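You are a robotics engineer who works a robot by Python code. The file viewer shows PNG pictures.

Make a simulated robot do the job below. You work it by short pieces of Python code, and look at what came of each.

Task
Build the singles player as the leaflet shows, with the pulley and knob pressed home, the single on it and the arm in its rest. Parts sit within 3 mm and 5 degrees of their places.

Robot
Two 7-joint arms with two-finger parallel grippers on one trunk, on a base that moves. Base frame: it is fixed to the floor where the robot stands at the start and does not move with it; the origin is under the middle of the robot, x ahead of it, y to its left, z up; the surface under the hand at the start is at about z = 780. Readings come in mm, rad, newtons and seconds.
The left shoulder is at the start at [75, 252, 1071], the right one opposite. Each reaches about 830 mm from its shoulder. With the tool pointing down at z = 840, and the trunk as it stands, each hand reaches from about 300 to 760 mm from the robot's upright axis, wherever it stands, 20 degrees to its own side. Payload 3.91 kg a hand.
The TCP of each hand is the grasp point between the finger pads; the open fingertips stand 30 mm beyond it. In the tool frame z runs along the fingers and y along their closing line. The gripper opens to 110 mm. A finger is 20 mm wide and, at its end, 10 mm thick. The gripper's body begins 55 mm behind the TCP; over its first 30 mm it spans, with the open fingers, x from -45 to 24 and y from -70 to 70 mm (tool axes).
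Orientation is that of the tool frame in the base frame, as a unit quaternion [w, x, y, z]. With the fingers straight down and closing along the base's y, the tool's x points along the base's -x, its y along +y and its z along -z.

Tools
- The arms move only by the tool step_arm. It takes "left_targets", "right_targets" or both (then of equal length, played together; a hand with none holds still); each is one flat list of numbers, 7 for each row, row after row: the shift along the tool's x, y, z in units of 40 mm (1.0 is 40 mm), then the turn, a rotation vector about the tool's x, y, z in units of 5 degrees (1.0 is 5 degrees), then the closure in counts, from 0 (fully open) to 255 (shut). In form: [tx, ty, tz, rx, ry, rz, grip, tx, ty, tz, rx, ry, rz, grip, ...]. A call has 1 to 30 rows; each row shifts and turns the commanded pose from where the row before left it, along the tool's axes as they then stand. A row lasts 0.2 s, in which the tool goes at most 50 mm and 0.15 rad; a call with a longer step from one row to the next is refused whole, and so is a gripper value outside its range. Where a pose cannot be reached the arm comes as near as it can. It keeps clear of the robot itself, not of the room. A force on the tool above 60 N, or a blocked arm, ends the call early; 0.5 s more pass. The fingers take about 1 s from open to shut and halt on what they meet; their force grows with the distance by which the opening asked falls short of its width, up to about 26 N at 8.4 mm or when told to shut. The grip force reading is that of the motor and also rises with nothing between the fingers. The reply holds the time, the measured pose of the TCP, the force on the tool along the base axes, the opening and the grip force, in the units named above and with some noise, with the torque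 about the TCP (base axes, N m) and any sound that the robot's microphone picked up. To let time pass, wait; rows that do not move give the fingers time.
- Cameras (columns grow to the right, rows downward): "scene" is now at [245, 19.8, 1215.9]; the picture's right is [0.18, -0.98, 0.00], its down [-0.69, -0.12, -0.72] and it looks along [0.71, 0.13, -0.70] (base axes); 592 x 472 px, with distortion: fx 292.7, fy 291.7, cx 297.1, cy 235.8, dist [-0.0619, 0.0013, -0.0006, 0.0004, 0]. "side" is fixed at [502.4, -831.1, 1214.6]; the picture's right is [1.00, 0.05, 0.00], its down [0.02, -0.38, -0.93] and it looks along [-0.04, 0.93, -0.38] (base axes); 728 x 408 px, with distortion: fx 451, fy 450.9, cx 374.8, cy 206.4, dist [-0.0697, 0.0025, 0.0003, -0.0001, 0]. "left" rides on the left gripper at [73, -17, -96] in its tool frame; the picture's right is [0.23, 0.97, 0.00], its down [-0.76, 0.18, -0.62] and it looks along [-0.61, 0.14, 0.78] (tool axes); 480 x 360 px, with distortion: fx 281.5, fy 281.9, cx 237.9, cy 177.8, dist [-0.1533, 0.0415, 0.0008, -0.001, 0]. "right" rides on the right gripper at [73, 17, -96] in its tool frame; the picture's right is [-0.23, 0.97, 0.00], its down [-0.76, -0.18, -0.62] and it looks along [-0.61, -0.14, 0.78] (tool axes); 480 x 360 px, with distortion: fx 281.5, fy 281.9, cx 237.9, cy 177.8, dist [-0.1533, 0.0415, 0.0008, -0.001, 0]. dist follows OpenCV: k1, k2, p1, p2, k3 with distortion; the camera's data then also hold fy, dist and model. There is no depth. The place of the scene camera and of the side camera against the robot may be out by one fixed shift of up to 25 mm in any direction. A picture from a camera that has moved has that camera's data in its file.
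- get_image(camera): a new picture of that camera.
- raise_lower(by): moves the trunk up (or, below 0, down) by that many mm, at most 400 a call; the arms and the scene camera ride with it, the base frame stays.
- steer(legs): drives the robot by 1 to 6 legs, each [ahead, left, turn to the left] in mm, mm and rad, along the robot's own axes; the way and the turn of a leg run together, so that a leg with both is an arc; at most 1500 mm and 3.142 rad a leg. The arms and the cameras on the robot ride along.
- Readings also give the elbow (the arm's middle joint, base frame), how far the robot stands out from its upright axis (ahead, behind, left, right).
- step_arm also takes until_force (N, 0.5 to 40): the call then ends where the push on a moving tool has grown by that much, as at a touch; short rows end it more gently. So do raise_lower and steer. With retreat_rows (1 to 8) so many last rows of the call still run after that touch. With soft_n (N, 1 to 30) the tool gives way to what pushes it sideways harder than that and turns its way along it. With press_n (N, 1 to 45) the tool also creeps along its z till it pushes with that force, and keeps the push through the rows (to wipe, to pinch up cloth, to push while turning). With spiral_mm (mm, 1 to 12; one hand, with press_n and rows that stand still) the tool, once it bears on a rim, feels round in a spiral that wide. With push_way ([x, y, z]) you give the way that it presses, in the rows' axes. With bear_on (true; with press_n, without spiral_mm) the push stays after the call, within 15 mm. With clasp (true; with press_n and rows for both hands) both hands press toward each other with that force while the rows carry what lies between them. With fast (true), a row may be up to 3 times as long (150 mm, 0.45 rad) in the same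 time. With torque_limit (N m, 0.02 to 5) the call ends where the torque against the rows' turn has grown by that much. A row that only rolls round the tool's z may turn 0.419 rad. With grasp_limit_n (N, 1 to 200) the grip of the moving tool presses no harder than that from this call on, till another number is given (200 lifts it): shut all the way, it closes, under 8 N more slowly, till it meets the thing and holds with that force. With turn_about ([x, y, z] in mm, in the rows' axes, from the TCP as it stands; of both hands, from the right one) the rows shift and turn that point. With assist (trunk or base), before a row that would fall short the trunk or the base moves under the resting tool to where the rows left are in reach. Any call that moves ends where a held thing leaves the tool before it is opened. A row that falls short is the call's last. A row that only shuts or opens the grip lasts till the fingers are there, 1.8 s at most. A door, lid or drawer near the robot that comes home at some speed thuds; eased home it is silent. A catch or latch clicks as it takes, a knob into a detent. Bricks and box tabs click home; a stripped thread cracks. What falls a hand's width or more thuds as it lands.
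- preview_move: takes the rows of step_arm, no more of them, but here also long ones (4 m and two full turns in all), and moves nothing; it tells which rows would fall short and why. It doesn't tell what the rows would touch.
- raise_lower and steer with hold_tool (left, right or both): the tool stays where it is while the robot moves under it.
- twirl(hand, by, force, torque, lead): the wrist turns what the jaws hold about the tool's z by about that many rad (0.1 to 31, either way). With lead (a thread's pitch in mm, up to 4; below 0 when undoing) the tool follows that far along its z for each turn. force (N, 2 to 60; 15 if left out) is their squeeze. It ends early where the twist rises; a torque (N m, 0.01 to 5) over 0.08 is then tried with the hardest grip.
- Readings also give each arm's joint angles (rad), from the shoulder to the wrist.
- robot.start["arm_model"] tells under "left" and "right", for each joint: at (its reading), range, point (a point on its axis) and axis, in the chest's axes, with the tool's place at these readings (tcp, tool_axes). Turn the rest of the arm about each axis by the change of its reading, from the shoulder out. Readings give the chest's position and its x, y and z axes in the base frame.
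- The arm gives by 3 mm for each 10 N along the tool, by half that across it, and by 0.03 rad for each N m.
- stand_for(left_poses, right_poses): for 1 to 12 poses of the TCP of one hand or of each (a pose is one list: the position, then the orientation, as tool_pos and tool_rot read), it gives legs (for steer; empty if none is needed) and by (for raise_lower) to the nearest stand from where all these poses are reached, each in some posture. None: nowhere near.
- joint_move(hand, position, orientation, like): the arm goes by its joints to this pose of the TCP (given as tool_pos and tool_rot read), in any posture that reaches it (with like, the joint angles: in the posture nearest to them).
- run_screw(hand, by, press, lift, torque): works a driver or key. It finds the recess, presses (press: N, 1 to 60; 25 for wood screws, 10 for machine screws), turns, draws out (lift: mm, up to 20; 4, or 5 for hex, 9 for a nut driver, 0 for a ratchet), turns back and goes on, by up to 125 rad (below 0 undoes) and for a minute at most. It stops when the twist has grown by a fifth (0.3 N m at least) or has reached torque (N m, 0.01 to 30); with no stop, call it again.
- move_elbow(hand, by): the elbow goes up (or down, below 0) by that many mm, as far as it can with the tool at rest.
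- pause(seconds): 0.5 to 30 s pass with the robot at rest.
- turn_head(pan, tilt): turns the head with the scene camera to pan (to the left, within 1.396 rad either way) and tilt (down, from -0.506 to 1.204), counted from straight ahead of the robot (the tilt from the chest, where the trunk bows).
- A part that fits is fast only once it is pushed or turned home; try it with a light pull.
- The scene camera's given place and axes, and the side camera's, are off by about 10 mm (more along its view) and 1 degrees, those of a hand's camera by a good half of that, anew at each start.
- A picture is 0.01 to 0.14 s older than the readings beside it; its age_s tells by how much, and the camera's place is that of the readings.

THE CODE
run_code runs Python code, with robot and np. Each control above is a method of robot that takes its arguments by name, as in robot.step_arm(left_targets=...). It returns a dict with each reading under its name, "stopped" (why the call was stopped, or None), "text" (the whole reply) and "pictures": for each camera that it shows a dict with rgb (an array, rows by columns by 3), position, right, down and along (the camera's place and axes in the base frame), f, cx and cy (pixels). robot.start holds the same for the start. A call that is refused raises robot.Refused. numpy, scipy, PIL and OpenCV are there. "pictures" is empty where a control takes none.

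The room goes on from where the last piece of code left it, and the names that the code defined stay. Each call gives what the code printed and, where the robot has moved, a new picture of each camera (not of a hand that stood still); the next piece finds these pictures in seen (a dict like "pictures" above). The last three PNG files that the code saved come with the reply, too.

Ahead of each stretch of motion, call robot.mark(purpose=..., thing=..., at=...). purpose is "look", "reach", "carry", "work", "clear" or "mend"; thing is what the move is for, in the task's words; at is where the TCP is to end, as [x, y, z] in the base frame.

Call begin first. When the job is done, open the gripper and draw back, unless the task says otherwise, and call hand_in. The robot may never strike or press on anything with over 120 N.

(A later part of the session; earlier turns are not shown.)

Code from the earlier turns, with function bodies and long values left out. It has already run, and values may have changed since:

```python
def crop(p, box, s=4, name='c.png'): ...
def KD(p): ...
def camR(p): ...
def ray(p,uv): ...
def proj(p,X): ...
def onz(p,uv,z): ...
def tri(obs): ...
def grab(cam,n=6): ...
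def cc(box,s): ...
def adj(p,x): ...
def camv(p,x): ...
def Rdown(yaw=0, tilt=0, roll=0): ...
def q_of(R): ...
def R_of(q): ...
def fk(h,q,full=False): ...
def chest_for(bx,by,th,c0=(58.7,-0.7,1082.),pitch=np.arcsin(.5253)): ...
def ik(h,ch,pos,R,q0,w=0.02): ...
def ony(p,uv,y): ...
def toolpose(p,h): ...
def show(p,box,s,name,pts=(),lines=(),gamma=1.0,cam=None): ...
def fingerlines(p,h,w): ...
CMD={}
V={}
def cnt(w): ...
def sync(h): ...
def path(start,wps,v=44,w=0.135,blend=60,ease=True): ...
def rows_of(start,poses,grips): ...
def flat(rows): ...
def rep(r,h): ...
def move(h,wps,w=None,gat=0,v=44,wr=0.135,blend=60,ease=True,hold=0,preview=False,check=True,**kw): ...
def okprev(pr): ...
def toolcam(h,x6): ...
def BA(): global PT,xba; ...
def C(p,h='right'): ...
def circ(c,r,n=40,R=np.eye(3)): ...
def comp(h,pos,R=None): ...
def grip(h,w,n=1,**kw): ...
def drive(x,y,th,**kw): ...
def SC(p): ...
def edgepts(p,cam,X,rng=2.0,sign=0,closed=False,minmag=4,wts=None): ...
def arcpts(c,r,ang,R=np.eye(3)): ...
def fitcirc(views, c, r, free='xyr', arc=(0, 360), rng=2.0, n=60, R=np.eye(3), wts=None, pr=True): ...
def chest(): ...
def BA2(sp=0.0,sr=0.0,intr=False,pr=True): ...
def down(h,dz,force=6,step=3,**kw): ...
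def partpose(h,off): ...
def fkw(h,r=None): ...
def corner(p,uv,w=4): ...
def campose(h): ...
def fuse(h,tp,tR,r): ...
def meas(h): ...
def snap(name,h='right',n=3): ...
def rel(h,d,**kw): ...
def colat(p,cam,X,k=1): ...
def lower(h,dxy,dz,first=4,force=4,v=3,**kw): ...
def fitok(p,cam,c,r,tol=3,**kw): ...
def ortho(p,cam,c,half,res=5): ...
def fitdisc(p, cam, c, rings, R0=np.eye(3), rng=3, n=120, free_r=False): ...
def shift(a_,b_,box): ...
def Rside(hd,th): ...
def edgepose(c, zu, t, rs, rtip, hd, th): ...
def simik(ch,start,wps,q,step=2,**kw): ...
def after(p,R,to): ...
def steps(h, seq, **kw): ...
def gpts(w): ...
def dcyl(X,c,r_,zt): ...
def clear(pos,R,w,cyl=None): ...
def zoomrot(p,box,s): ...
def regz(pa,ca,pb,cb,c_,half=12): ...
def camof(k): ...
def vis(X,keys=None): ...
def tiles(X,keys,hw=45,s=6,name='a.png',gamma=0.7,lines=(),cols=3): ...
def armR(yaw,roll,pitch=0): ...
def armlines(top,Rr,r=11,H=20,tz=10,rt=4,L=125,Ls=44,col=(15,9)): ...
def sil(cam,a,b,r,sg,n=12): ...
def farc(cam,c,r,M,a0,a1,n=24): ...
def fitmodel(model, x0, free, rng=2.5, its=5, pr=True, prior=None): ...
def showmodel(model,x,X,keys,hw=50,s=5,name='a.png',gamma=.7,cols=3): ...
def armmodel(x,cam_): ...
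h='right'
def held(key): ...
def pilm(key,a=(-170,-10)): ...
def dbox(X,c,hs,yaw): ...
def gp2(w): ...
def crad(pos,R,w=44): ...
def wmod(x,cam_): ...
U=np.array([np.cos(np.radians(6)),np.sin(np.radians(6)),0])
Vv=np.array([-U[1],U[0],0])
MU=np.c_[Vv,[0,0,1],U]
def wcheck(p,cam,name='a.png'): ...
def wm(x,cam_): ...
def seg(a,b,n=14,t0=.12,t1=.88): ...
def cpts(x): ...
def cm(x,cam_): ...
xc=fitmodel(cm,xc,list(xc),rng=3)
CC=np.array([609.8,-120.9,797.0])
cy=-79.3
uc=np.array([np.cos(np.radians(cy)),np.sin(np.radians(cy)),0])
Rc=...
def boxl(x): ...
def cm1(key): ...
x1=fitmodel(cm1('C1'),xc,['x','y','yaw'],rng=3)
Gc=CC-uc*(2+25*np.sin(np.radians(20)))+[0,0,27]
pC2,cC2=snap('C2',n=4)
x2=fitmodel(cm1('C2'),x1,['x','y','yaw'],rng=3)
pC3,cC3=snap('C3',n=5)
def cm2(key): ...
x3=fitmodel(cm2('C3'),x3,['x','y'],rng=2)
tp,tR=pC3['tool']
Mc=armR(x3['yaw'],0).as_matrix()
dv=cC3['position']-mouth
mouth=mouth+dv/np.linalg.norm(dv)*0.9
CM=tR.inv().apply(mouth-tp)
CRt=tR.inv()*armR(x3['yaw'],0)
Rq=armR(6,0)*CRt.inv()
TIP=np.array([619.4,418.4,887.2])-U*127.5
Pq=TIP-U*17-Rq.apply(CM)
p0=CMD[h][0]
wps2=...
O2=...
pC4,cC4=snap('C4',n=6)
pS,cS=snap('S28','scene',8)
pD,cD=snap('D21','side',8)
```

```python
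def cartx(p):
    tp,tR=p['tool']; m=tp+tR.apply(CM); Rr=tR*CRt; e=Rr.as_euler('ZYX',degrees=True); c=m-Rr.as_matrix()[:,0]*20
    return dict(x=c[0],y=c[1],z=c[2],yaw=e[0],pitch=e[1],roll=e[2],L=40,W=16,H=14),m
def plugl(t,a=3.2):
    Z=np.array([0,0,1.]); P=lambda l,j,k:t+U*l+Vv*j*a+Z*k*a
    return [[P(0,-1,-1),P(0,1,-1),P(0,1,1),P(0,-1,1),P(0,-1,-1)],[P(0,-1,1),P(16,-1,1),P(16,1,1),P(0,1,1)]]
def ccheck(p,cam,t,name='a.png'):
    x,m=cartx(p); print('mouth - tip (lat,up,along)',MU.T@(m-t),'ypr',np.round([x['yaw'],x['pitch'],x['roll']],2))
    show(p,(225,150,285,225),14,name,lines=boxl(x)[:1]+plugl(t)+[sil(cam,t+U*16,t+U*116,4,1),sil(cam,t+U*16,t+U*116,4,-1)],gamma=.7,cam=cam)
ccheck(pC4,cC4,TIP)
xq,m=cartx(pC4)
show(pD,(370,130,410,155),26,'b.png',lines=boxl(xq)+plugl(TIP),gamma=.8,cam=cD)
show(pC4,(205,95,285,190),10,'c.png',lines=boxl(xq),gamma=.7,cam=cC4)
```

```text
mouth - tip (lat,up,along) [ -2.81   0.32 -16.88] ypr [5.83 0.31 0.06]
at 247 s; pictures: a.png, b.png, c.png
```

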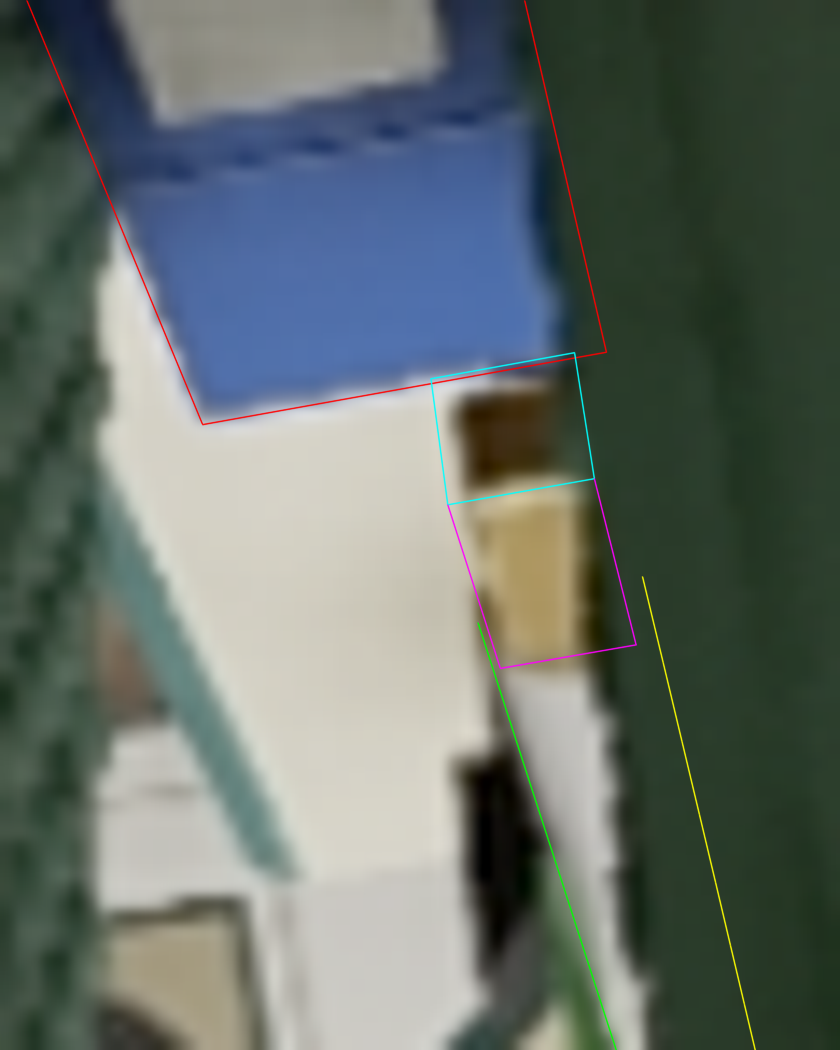

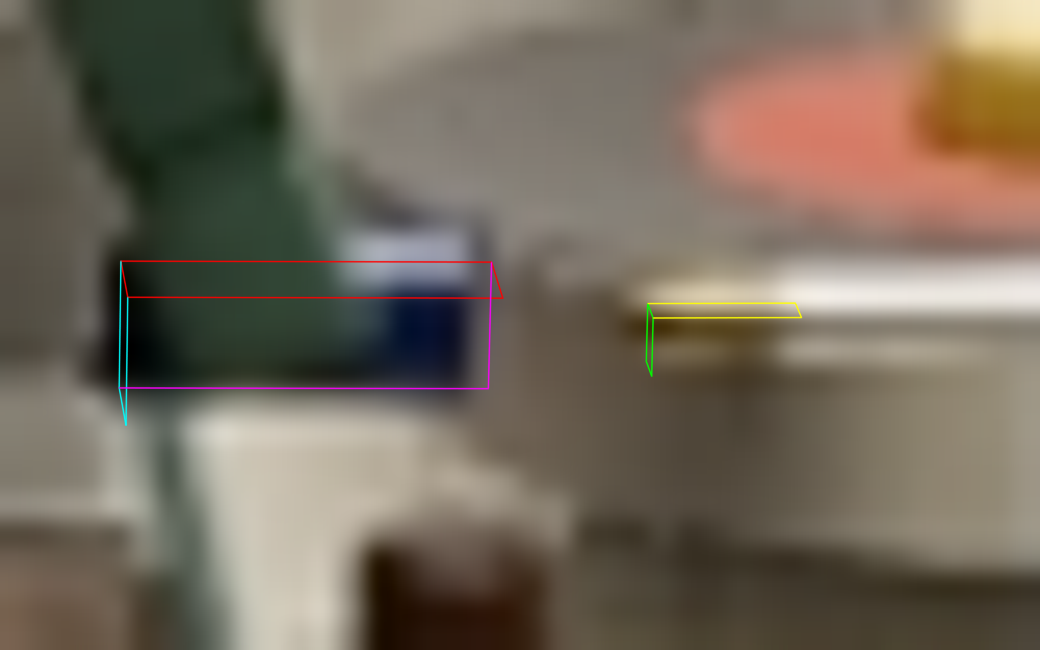

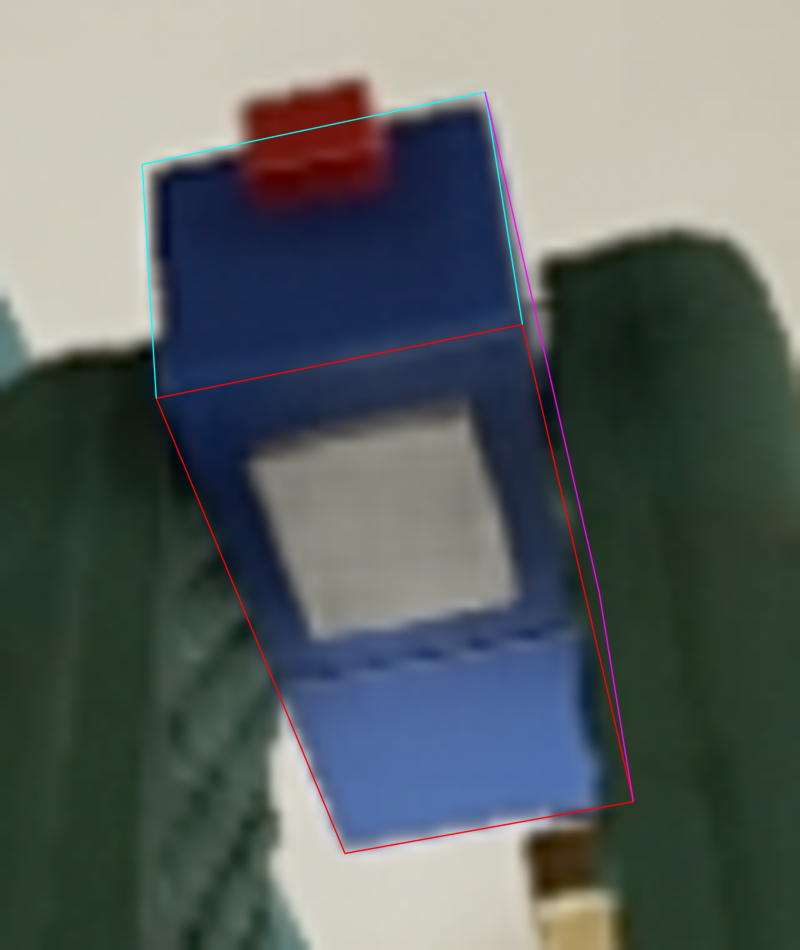

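```python
TIP=TIP+0.35*Vv+0.2*U+[0,0,.15]
tp,tR=meas(h)
r=move(h,[comp(h,TIP-U*6.5-0.5*Vv-tR.apply(CM))],v=3.5,until_force=3)
pC5,cC5=snap('C5',n=8); ccheck(pC5,cC5,TIP)
pD,cD=snap('D22','side',8); show(pD,(370,130,410,155),26,'b.png',lines=boxl(cartx(pC5)[0])+plugl(TIP),gamma=.8,cam=cD)
```

```text
t=248.9 pos [457.79 404.79 914.82] rd [-0.29 -0.09  0.18] cmd-err [2.59 0.79 0.77] rot-err [ 0.07  0.18 -0.2 ] F [-0.6, -0.4, -0.5] T [0.01, 0.01, 0.04] w 15.5 gf 15.8 
   q [2.285, 0.143, -1.642, 1.948, 1.388, -1.613, 2.0] elbow [519.5, 117.5, 1120.3] stopped: None ["right joints allow a turn about the tool's z of: [1.047, -4.887]"]
mouth - tip (lat,up,along) [ 2.76  1.36 -4.04] ypr [5.8  0.17 0.09]
at 249 s; pictures: scene, right, side, a.png, b.png
```

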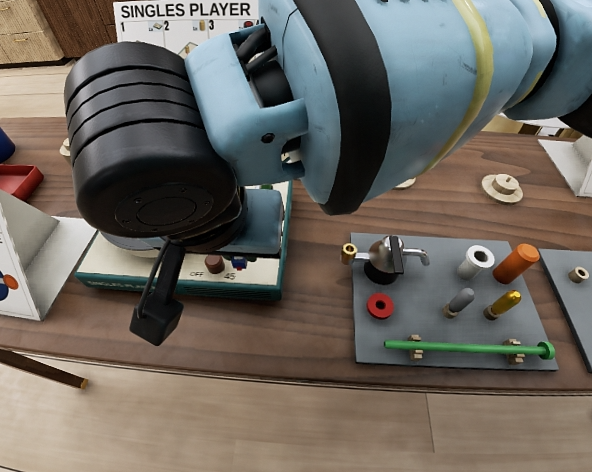

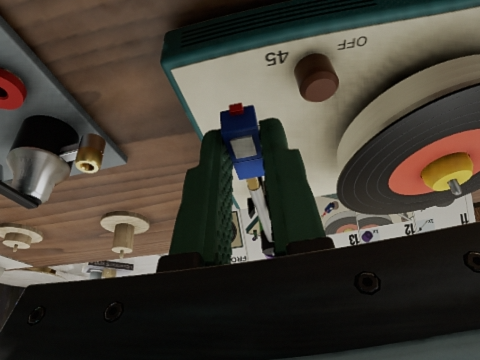

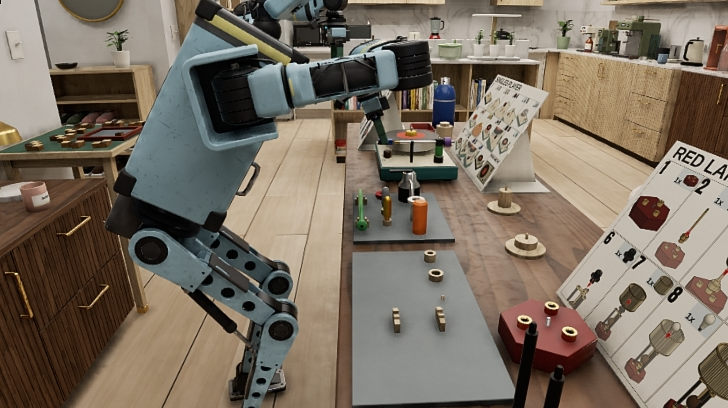

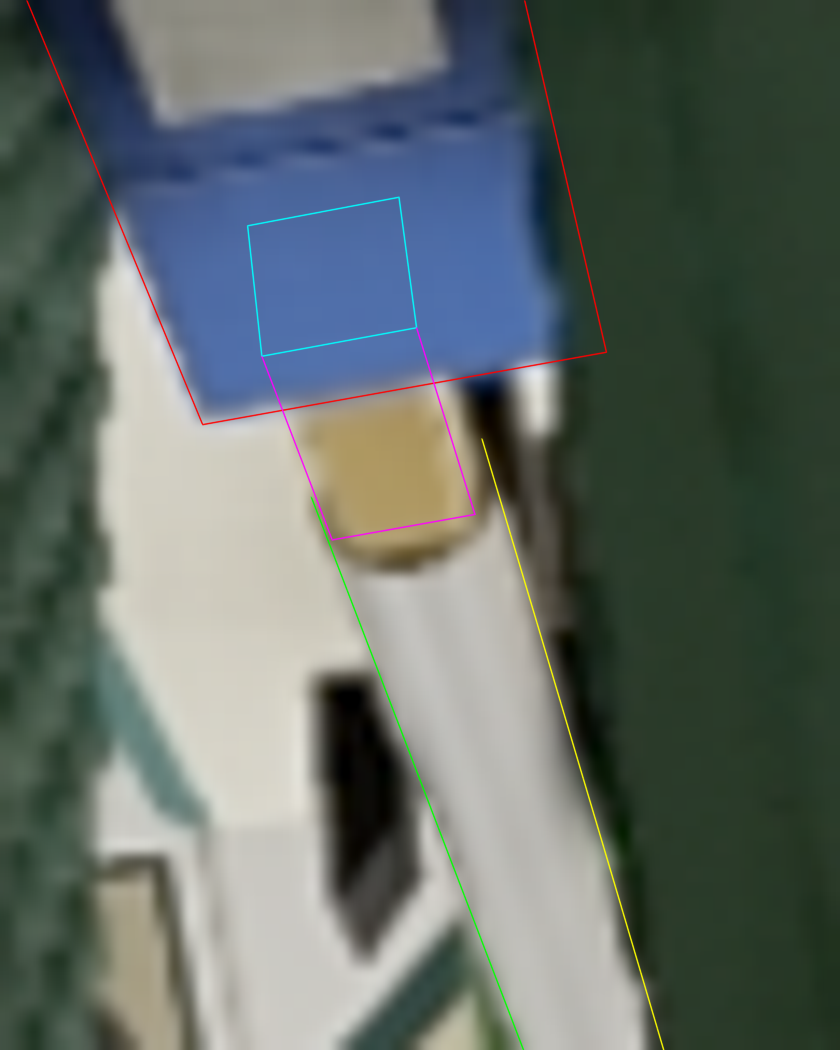

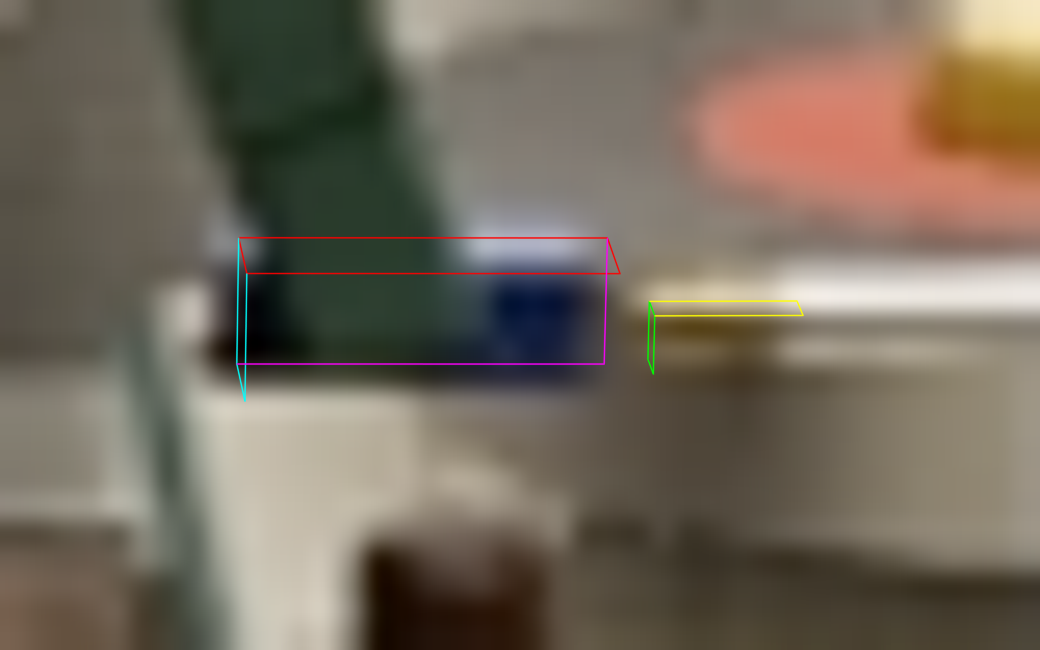

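```python
def pm(key):
    def m(x,cam_):
        cam=cam_(key); t=TIP+Vv*x['lat']+[0,0,x['up']]
        return [(key,farc(cam,t+U*16,4,MU,-45,35,16)),(key,sil(cam,t+U*46,t+U*55,4,-1,6))]
    return m
def ccheck(p,cam,t,name='a.png'):
    x,m=cartx(p); print('mouth - tip (lat,up,along)',MU.T@(m-t),'ypr',np.round([x['yaw'],x['pitch'],x['roll']],2))
    t2=m-U*((m-t)@U)   # where the plug would be if it were in line with the socket
    show(p,(230,155,285,220),16,name,lines=boxl(x)[:1]+plugl(t2)+[sil(cam,t2+U*16,t2+U*116,4,1),sil(cam,t2+U*16,t2+U*116,4,-1),farc(cam,t2+U*16,4,MU,-90,90)],gamma=.7,cam=cam)
r=rel(h,-1.4*Vv+0.3*U+[0,0,-0.2],v=0.8,ease=False,until_force=3)
pC6,cC6=snap('C6',n=8); ccheck(pC6,cC6,TIP)
pD,cD=snap('D23','side',8); show(pD,(370,130,410,155),26,'b.png',lines=boxl(cartx(pC6)[0])+plugl(TIP),gamma=.8,cam=cD)
```

```text
t=249.6 pos [457.06 402.57 914.95] rd [ 0.14 -0.07 -0.15] cmd-err [ 1.42 -0.07  1.09] rot-err [ 0.1   0.23 -0.21] F [0.5, 0.7, 0.4] T [0.02, -0.03, -0.01] w 15.5 gf 16.1 
   q [2.285, 0.148, -1.642, 1.955, 1.388, -1.613, 2.002] elbow [519.9, 117.7, 1119.6] stopped: None ["right joints allow a turn about the tool's z of: [1.047, -4.887]"]
mouth - tip (lat,up,along) [ 0.64  1.45 -5.02] ypr [5.79 0.21 0.13]
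at 250 s; pictures: scene, side, a.png, b.png
```

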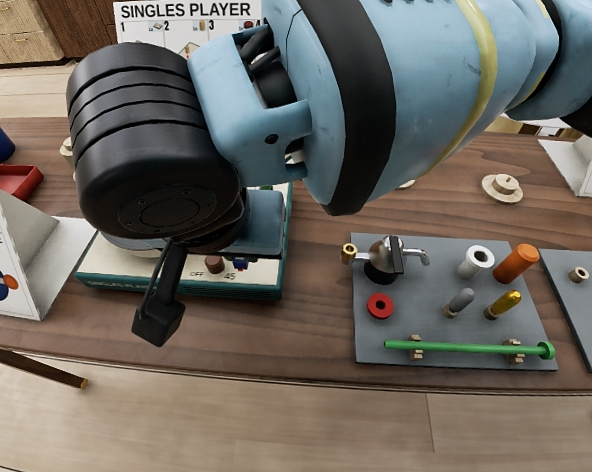

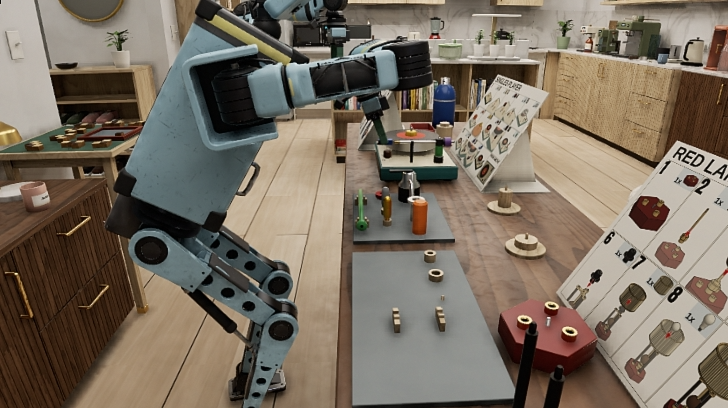

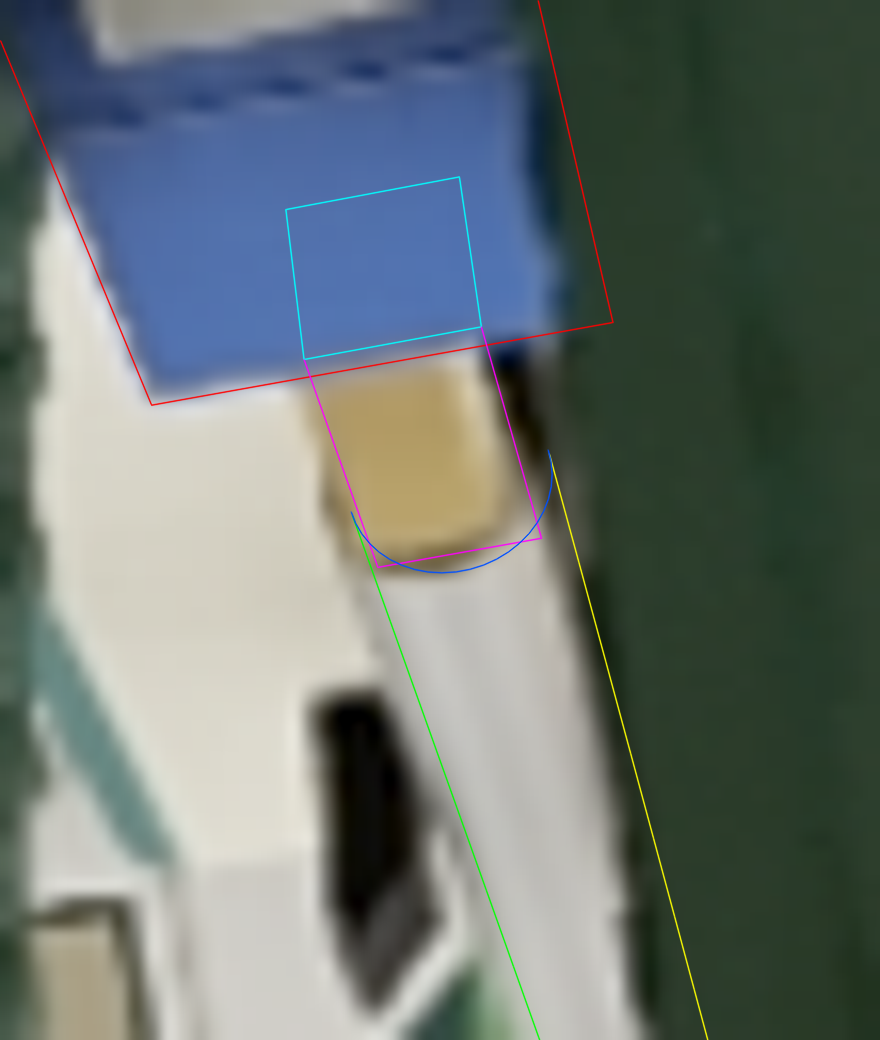

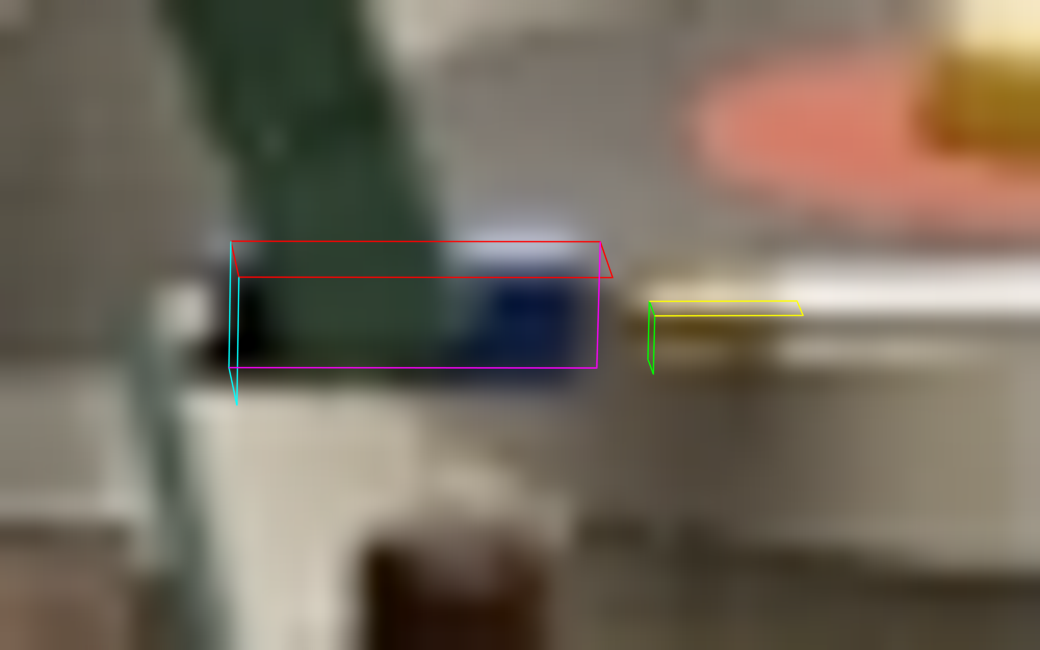

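```python
r=rel(h,-0.6*Vv+2.6*U+[0,0,-0.3],v=1.0,ease=False,until_force=3)
pC7,cC7=snap('C7',n=8); ccheck(pC7,cC7,TIP)
pD,cD=snap('D24','side',8); show(pD,(370,130,410,155),26,'b.png',lines=boxl(cartx(pC7)[0])+plugl(TIP),gamma=.8,cam=cD)
```

```text
t=250.6 pos [460.12 402.95 913.7 ] rd [ 0.18 -0.05 -0.2 ] cmd-err [1.82 0.64 0.15] rot-err [ 0.06  0.22 -0.17] F [0.0, 0.1, 0.9] T [0.02, 0.0, 0.01] w 15.5 gf 15.7 
   q [2.281, 0.15, -1.644, 1.948, 1.384, -1.609, 1.993] elbow [519.9, 115.0, 1120.1] stopped: None ["right joints allow a turn about the tool's z of: [1.047, -4.887]"]
mouth - tip (lat,up,along) [ 0.7   0.21 -1.94] ypr [5.83 0.22 0.09]
at 251 s; pictures: scene, side, a.png, b.png
```

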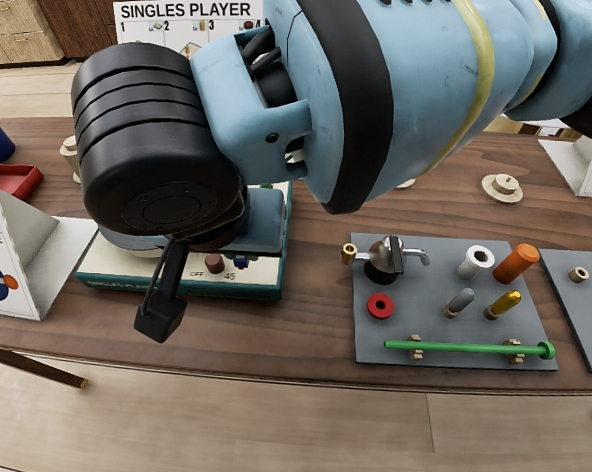

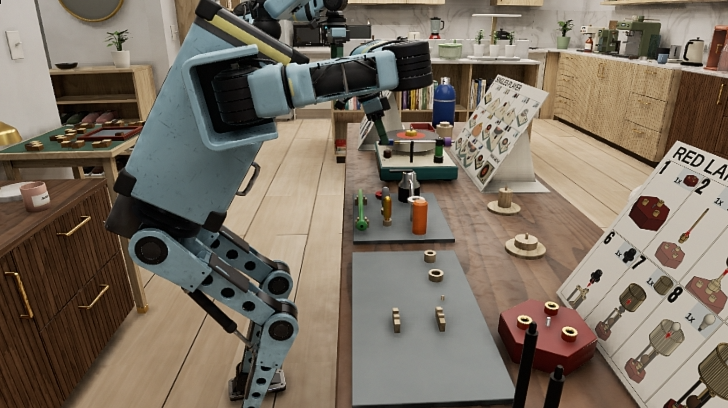

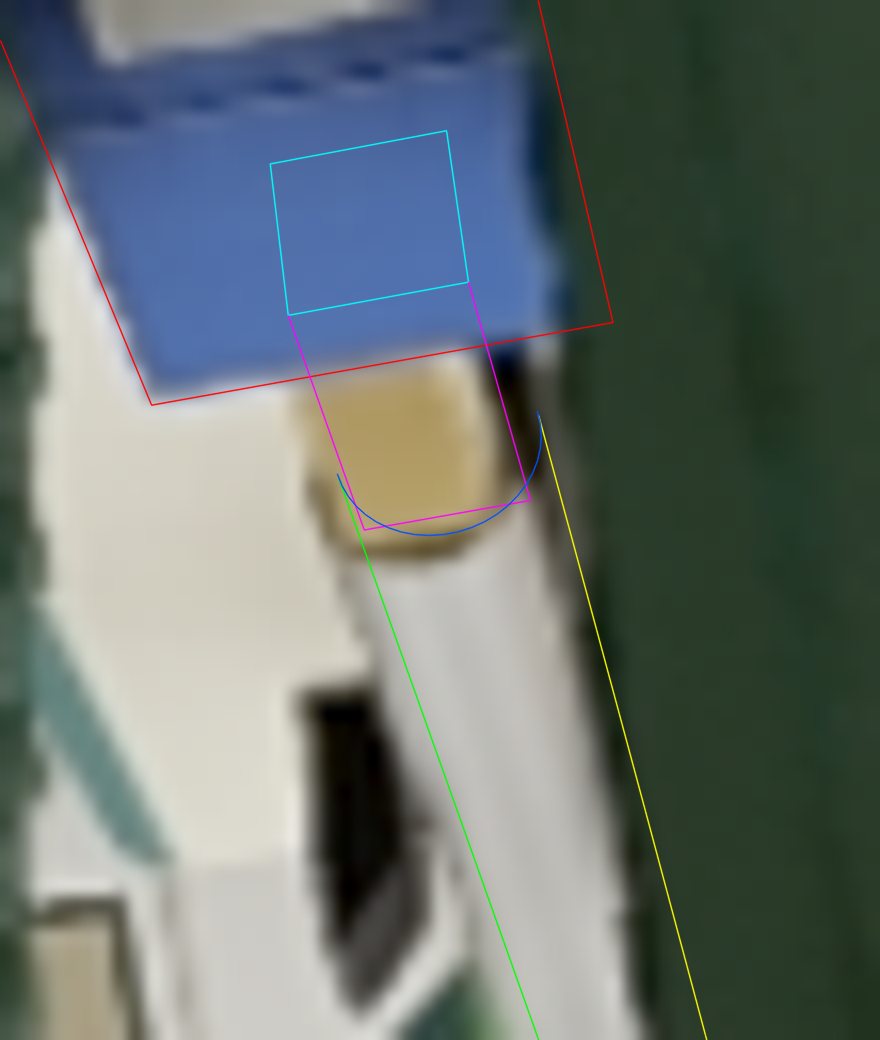

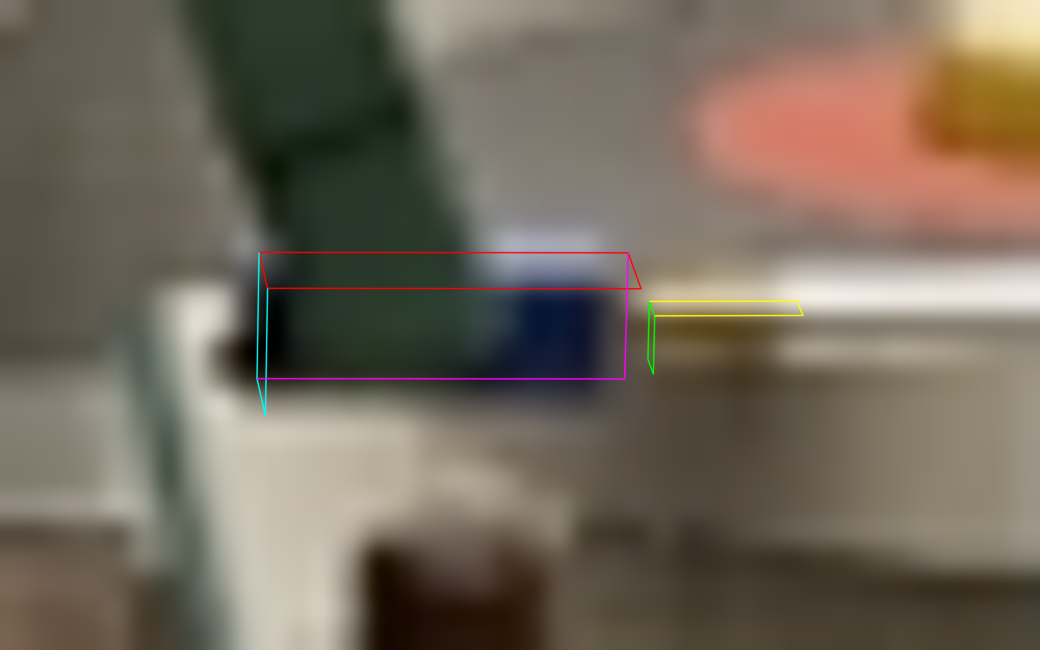

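```python
p0=CMD[h][0]; d=-0.8*Vv+[0,0,0.35]
r=move(h,[(p0+d+U*0.8,None),(p0+d+U*7,None)],v=1.2,ease=False,blend=0,until_force=2.5)
pC8,cC8=snap('C8',n=8); ccheck(pC8,cC8,TIP)
pD,cD=snap('D25','side',8); show(pD,(370,130,460,165),14,'b.png',lines=boxl(cartx(pC8)[0])+plugl(TIP),gamma=.8,cam=cD)
def prof(k,row,a,b): return np.asarray(V[k]['rgb'])[row,a:b].astype(float).mean(-1).round()
for k in ('D24','D25'): print(k,prof(k,141,433,439),prof(k,143,448,454))
```

```text
t=252.4 pos [466.22 402.64 913.32] rd [-0.42  0.56  0.28] cmd-err [ 0.88  0.39 -0.58] rot-err [ 0.04  0.26 -0.2 ] F [-0.1, -0.3, -0.3] T [0.01, 0.01, 0.0] w 15.5 gf 15.8 
   q [2.279, 0.159, -1.646, 1.936, 1.381, -1.606, 1.974] elbow [522.6, 113.3, 1123.1] stopped: None ["right joints allow a turn about the tool's z of: [1.047, -4.887]"]
mouth - tip (lat,up,along) [-0.27 -0.19  4.08] ypr [5.8  0.25 0.07]
D24 [216. 221. 177.  50.   7.  10.] [ 51.  50.  46. 132. 191. 174.]
D25 [216. 217. 197.  86.  16.  14.] [ 52.  50.  45. 132. 191. 177.]
at 252 s; pictures: scene, right, side, a.png, b.png
```

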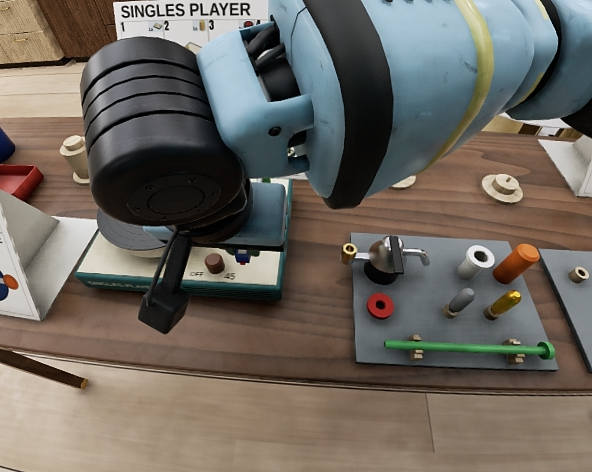

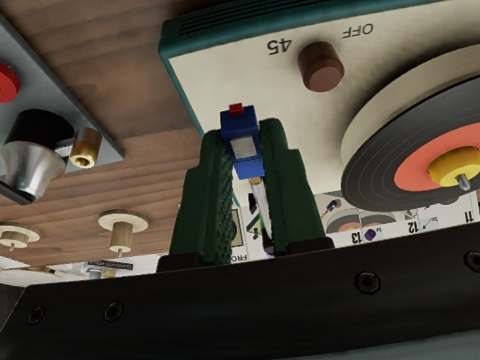

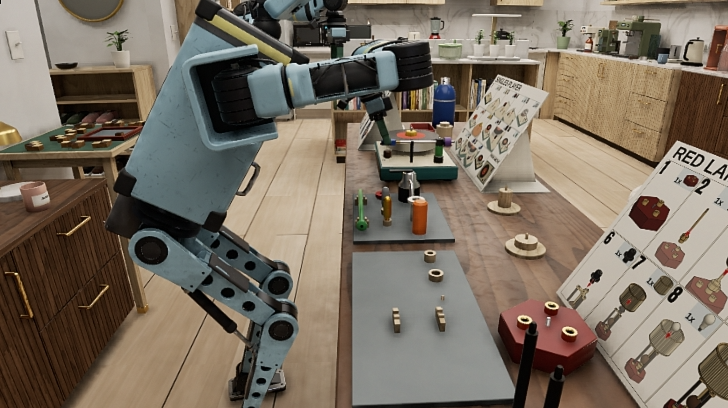

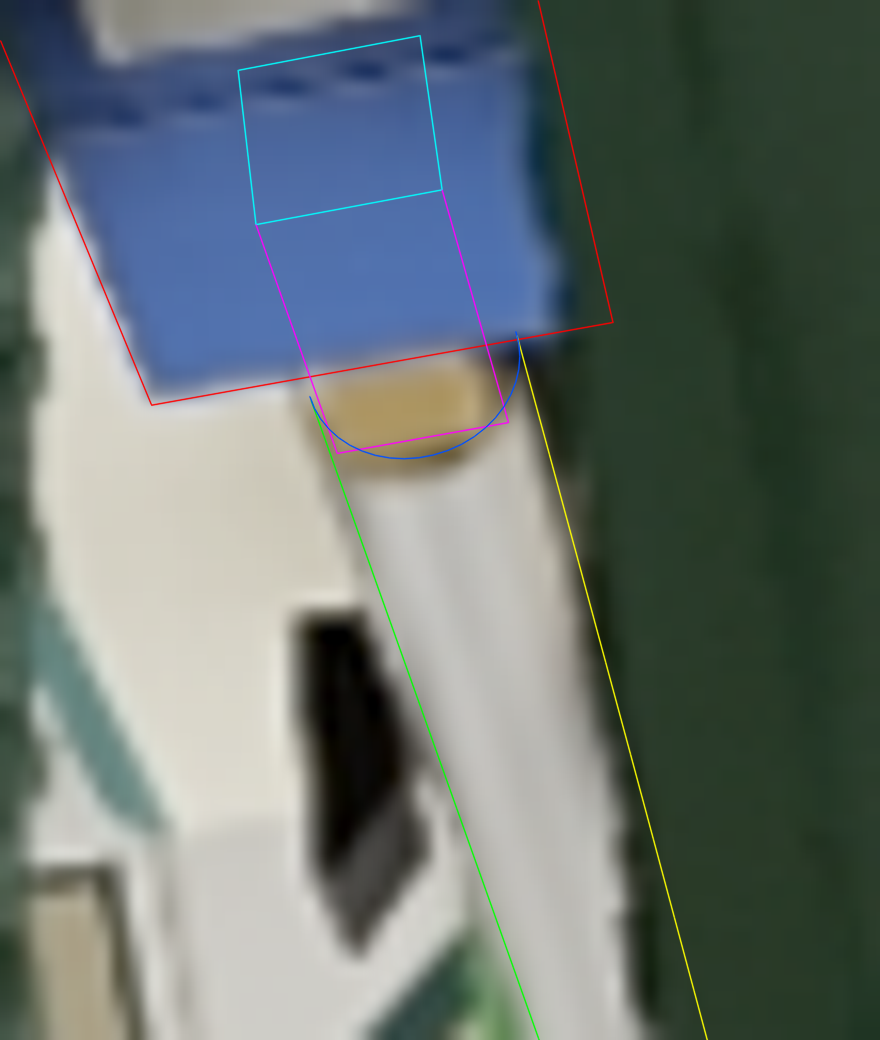

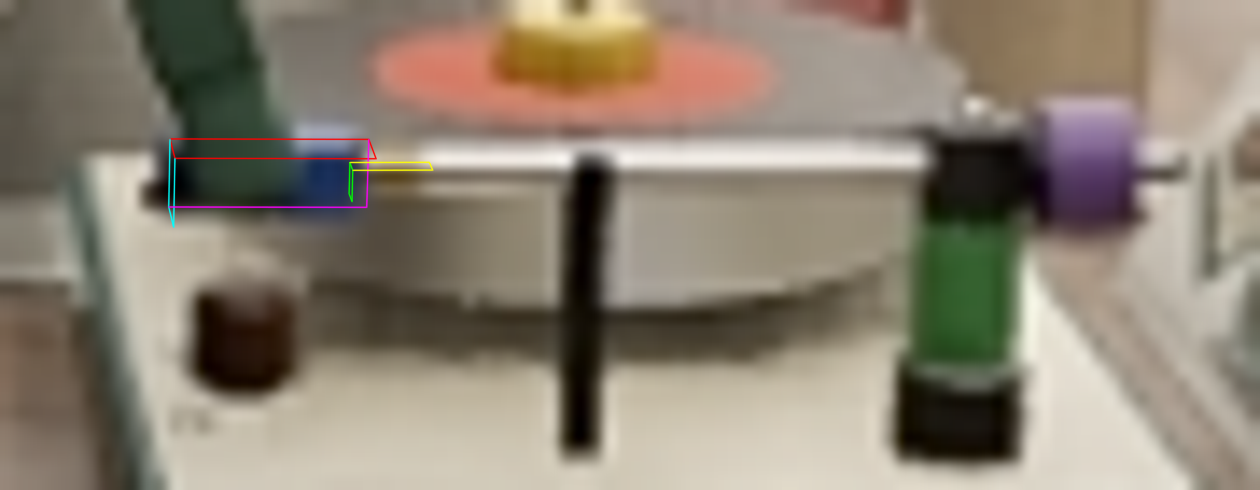

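```python
p0=CMD[h][0]
r=move(h,[(p0+U*14+[0,0,0.4],None)],v=1.8,ease=False,blend=0,until_force=3)
pC9,cC9=snap('C9',n=6); ccheck(pC9,cC9,TIP)
pD,cD=snap('D26','side',12); show(pD,(370,130,460,165),14,'b.png',gamma=.8,cam=cD)
for k in ('D24','D25','D26'): print(k,prof(k,141,433,440),prof(k,143,448,454))
```

```text
t=254.5 pos [480.8  404.16 915.11] rd [-0.    0.14  0.29] cmd-err [1.54 0.45 0.8 ] rot-err [ 0.09  0.23 -0.15] F [-1.6, 0.2, -0.5] T [0.04, 0.07, -0.02] w 15.5 gf 16.7 
   q [2.276, 0.173, -1.644, 1.902, 1.375, -1.597, 1.925] elbow [521.7, 106.7, 1119.0] stopped: None ["right joints allow a turn about the tool's z of: [1.222, -4.887]"]
mouth - tip (lat,up,along) [-0.24  1.61 18.76] ypr [5.85 0.22 0.12]
D24 [216. 221. 177.  50.   7.  10.  10.] [ 51.  50.  46. 132. 191. 174.]
D25 [216. 217. 197.  86.  16.  14.  15.] [ 52.  50.  45. 132. 191. 177.]
D26 [179. 178. 186. 157.  49.   6.   8.] [ 56.  58.  56.  53. 170. 195.]
at 255 s; pictures: scene, right, side, a.png, b.png
```

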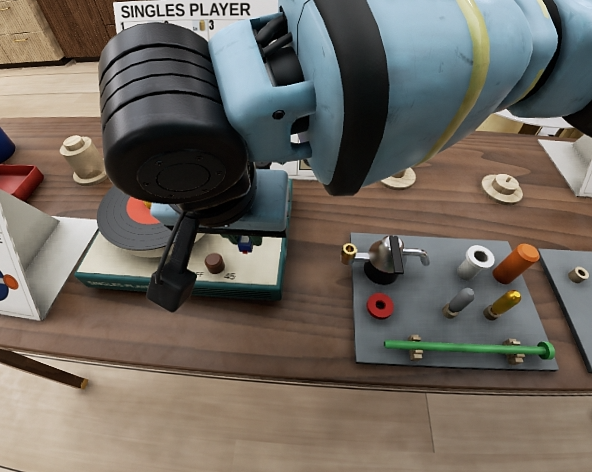

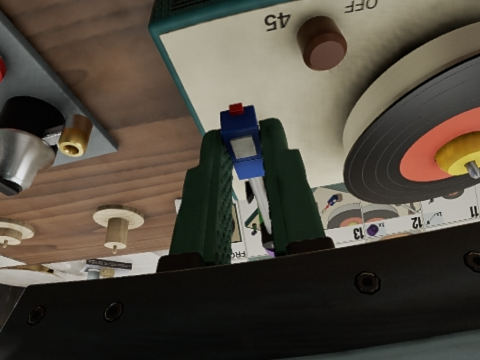

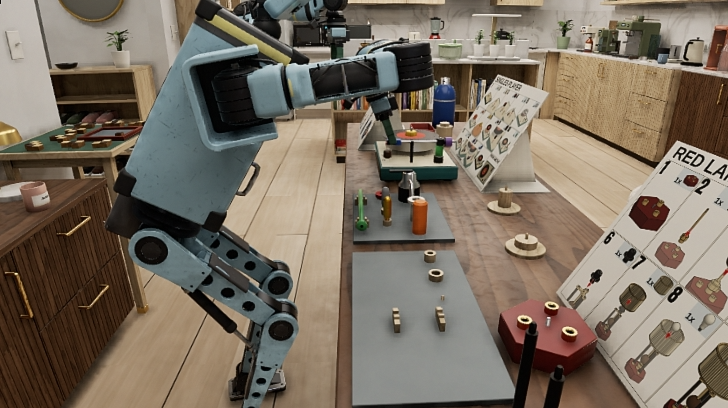

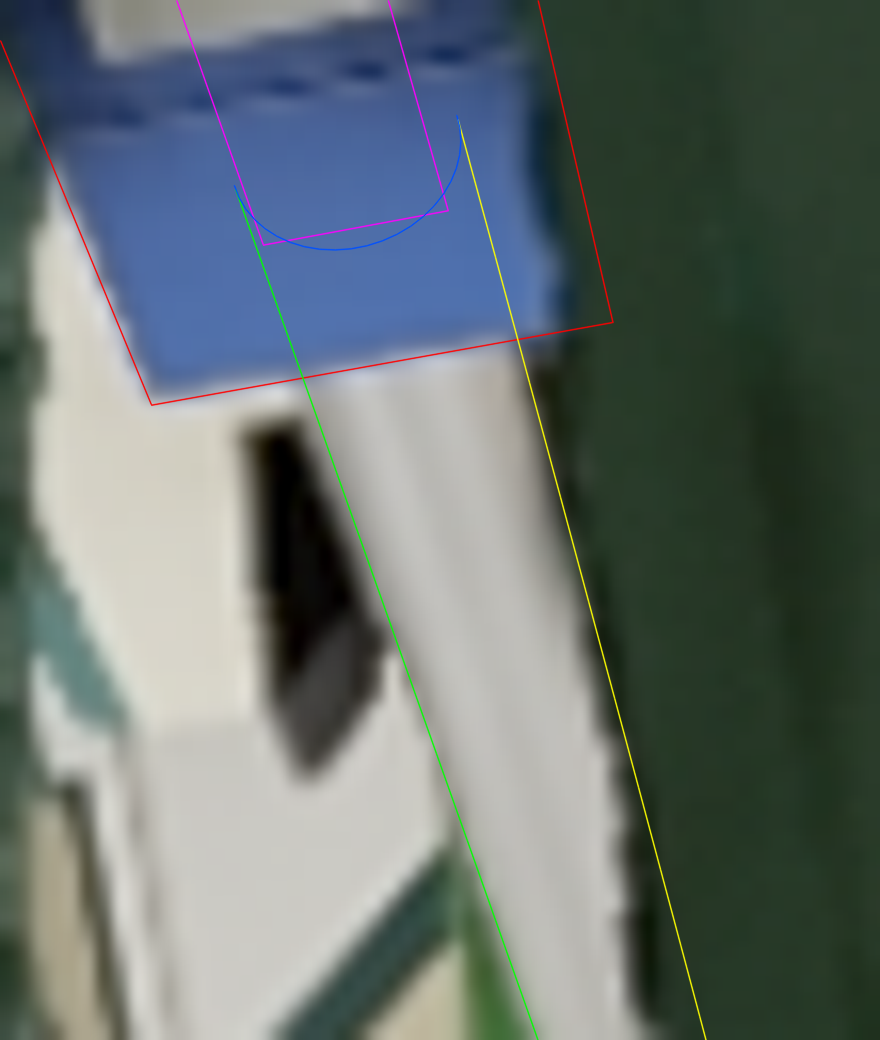

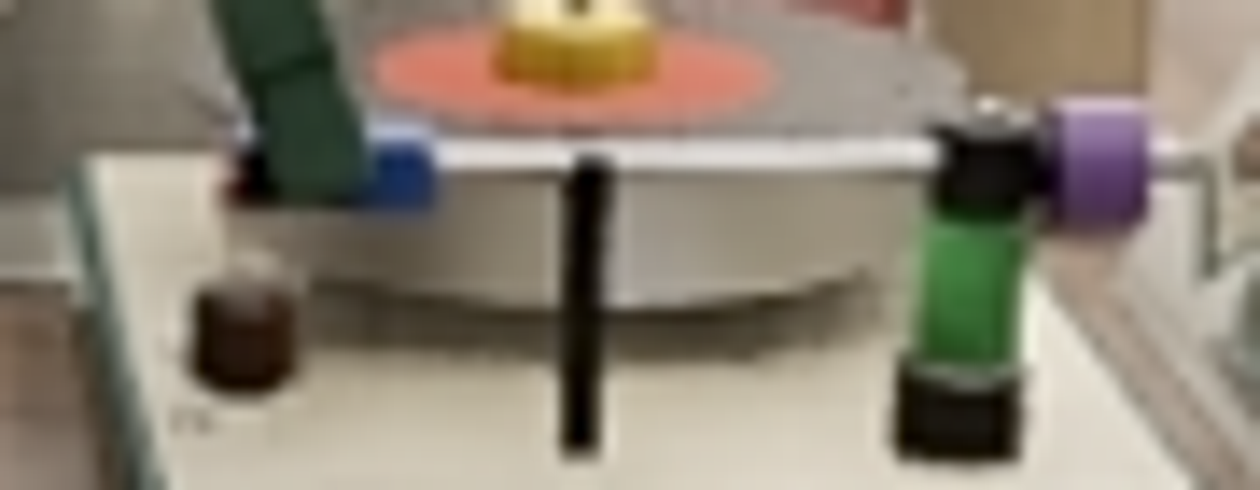

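```python
robot.mark(purpose='clear',thing='cartridge',at=[490,380,990])
r=grip(h,34)
p0=CMD[h][0]
r=move(h,[(p0+[0,0,28],None),([490,380,990],Rdown(12,6))],v=24,blend=14)
pC10,cC10=snap('C10',n=6); pD,cD=snap('D27','side',12)
crop(pC10,(0,0,480,280),3,'a.png'); show(pD,(370,120,460,175),14,'b.png',gamma=.8,cam=cD)
for k in ('D24','D26','D27'): print(k,prof(k,141,433,440),prof(k,143,448,454))
```

```text
t=255.2 pos [480.84 404.11 915.1 ] rd [-0.04  0.09  0.3 ] cmd-err [1.57 0.4  0.8 ] rot-err [ 0.09  0.23 -0.15] F [-0.3, -0.9, 0.4] T [0.02, 0.0, 0.06] w 33.7 gf 0.0 
   q [2.276, 0.173, -1.644, 1.902, 1.375, -1.597, 1.925] elbow [521.7, 106.7, 1119.0] stopped: None ["right joints allow a turn about the tool's z of: [1.222, -4.887]"]
t=256.8 pos [490.19 380.27 990.59] rd [ 0.11 -0.57  0.61] cmd-err [0.19 0.27 0.59] rot-err [ 0.19  0.31 -0.15] F [1.0, -0.3, 0.0] T [0.0, 0.01, -0.02] w 33.7 gf 0.0 
   q [2.328, 0.274, -1.471, 1.791, 1.696, -1.679, 1.62] elbow [522.4, 75.1, 1138.5] stopped: None ["right joints allow a turn about the tool's z of: [1.396, -4.538]"]
D24 [216. 221. 177.  50.   7.  10.  10.] [ 51.  50.  46. 132. 191. 174.]
D26 [179. 178. 186. 157.  49.   6.   8.] [ 56.  58.  56.  53. 170. 195.]
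D27 [211. 219. 147.  19.   4.   7.   7.] [ 49.  43.  71. 169. 201. 183.]
at 257 s; pictures: scene, right, side, a.png, b.png
```

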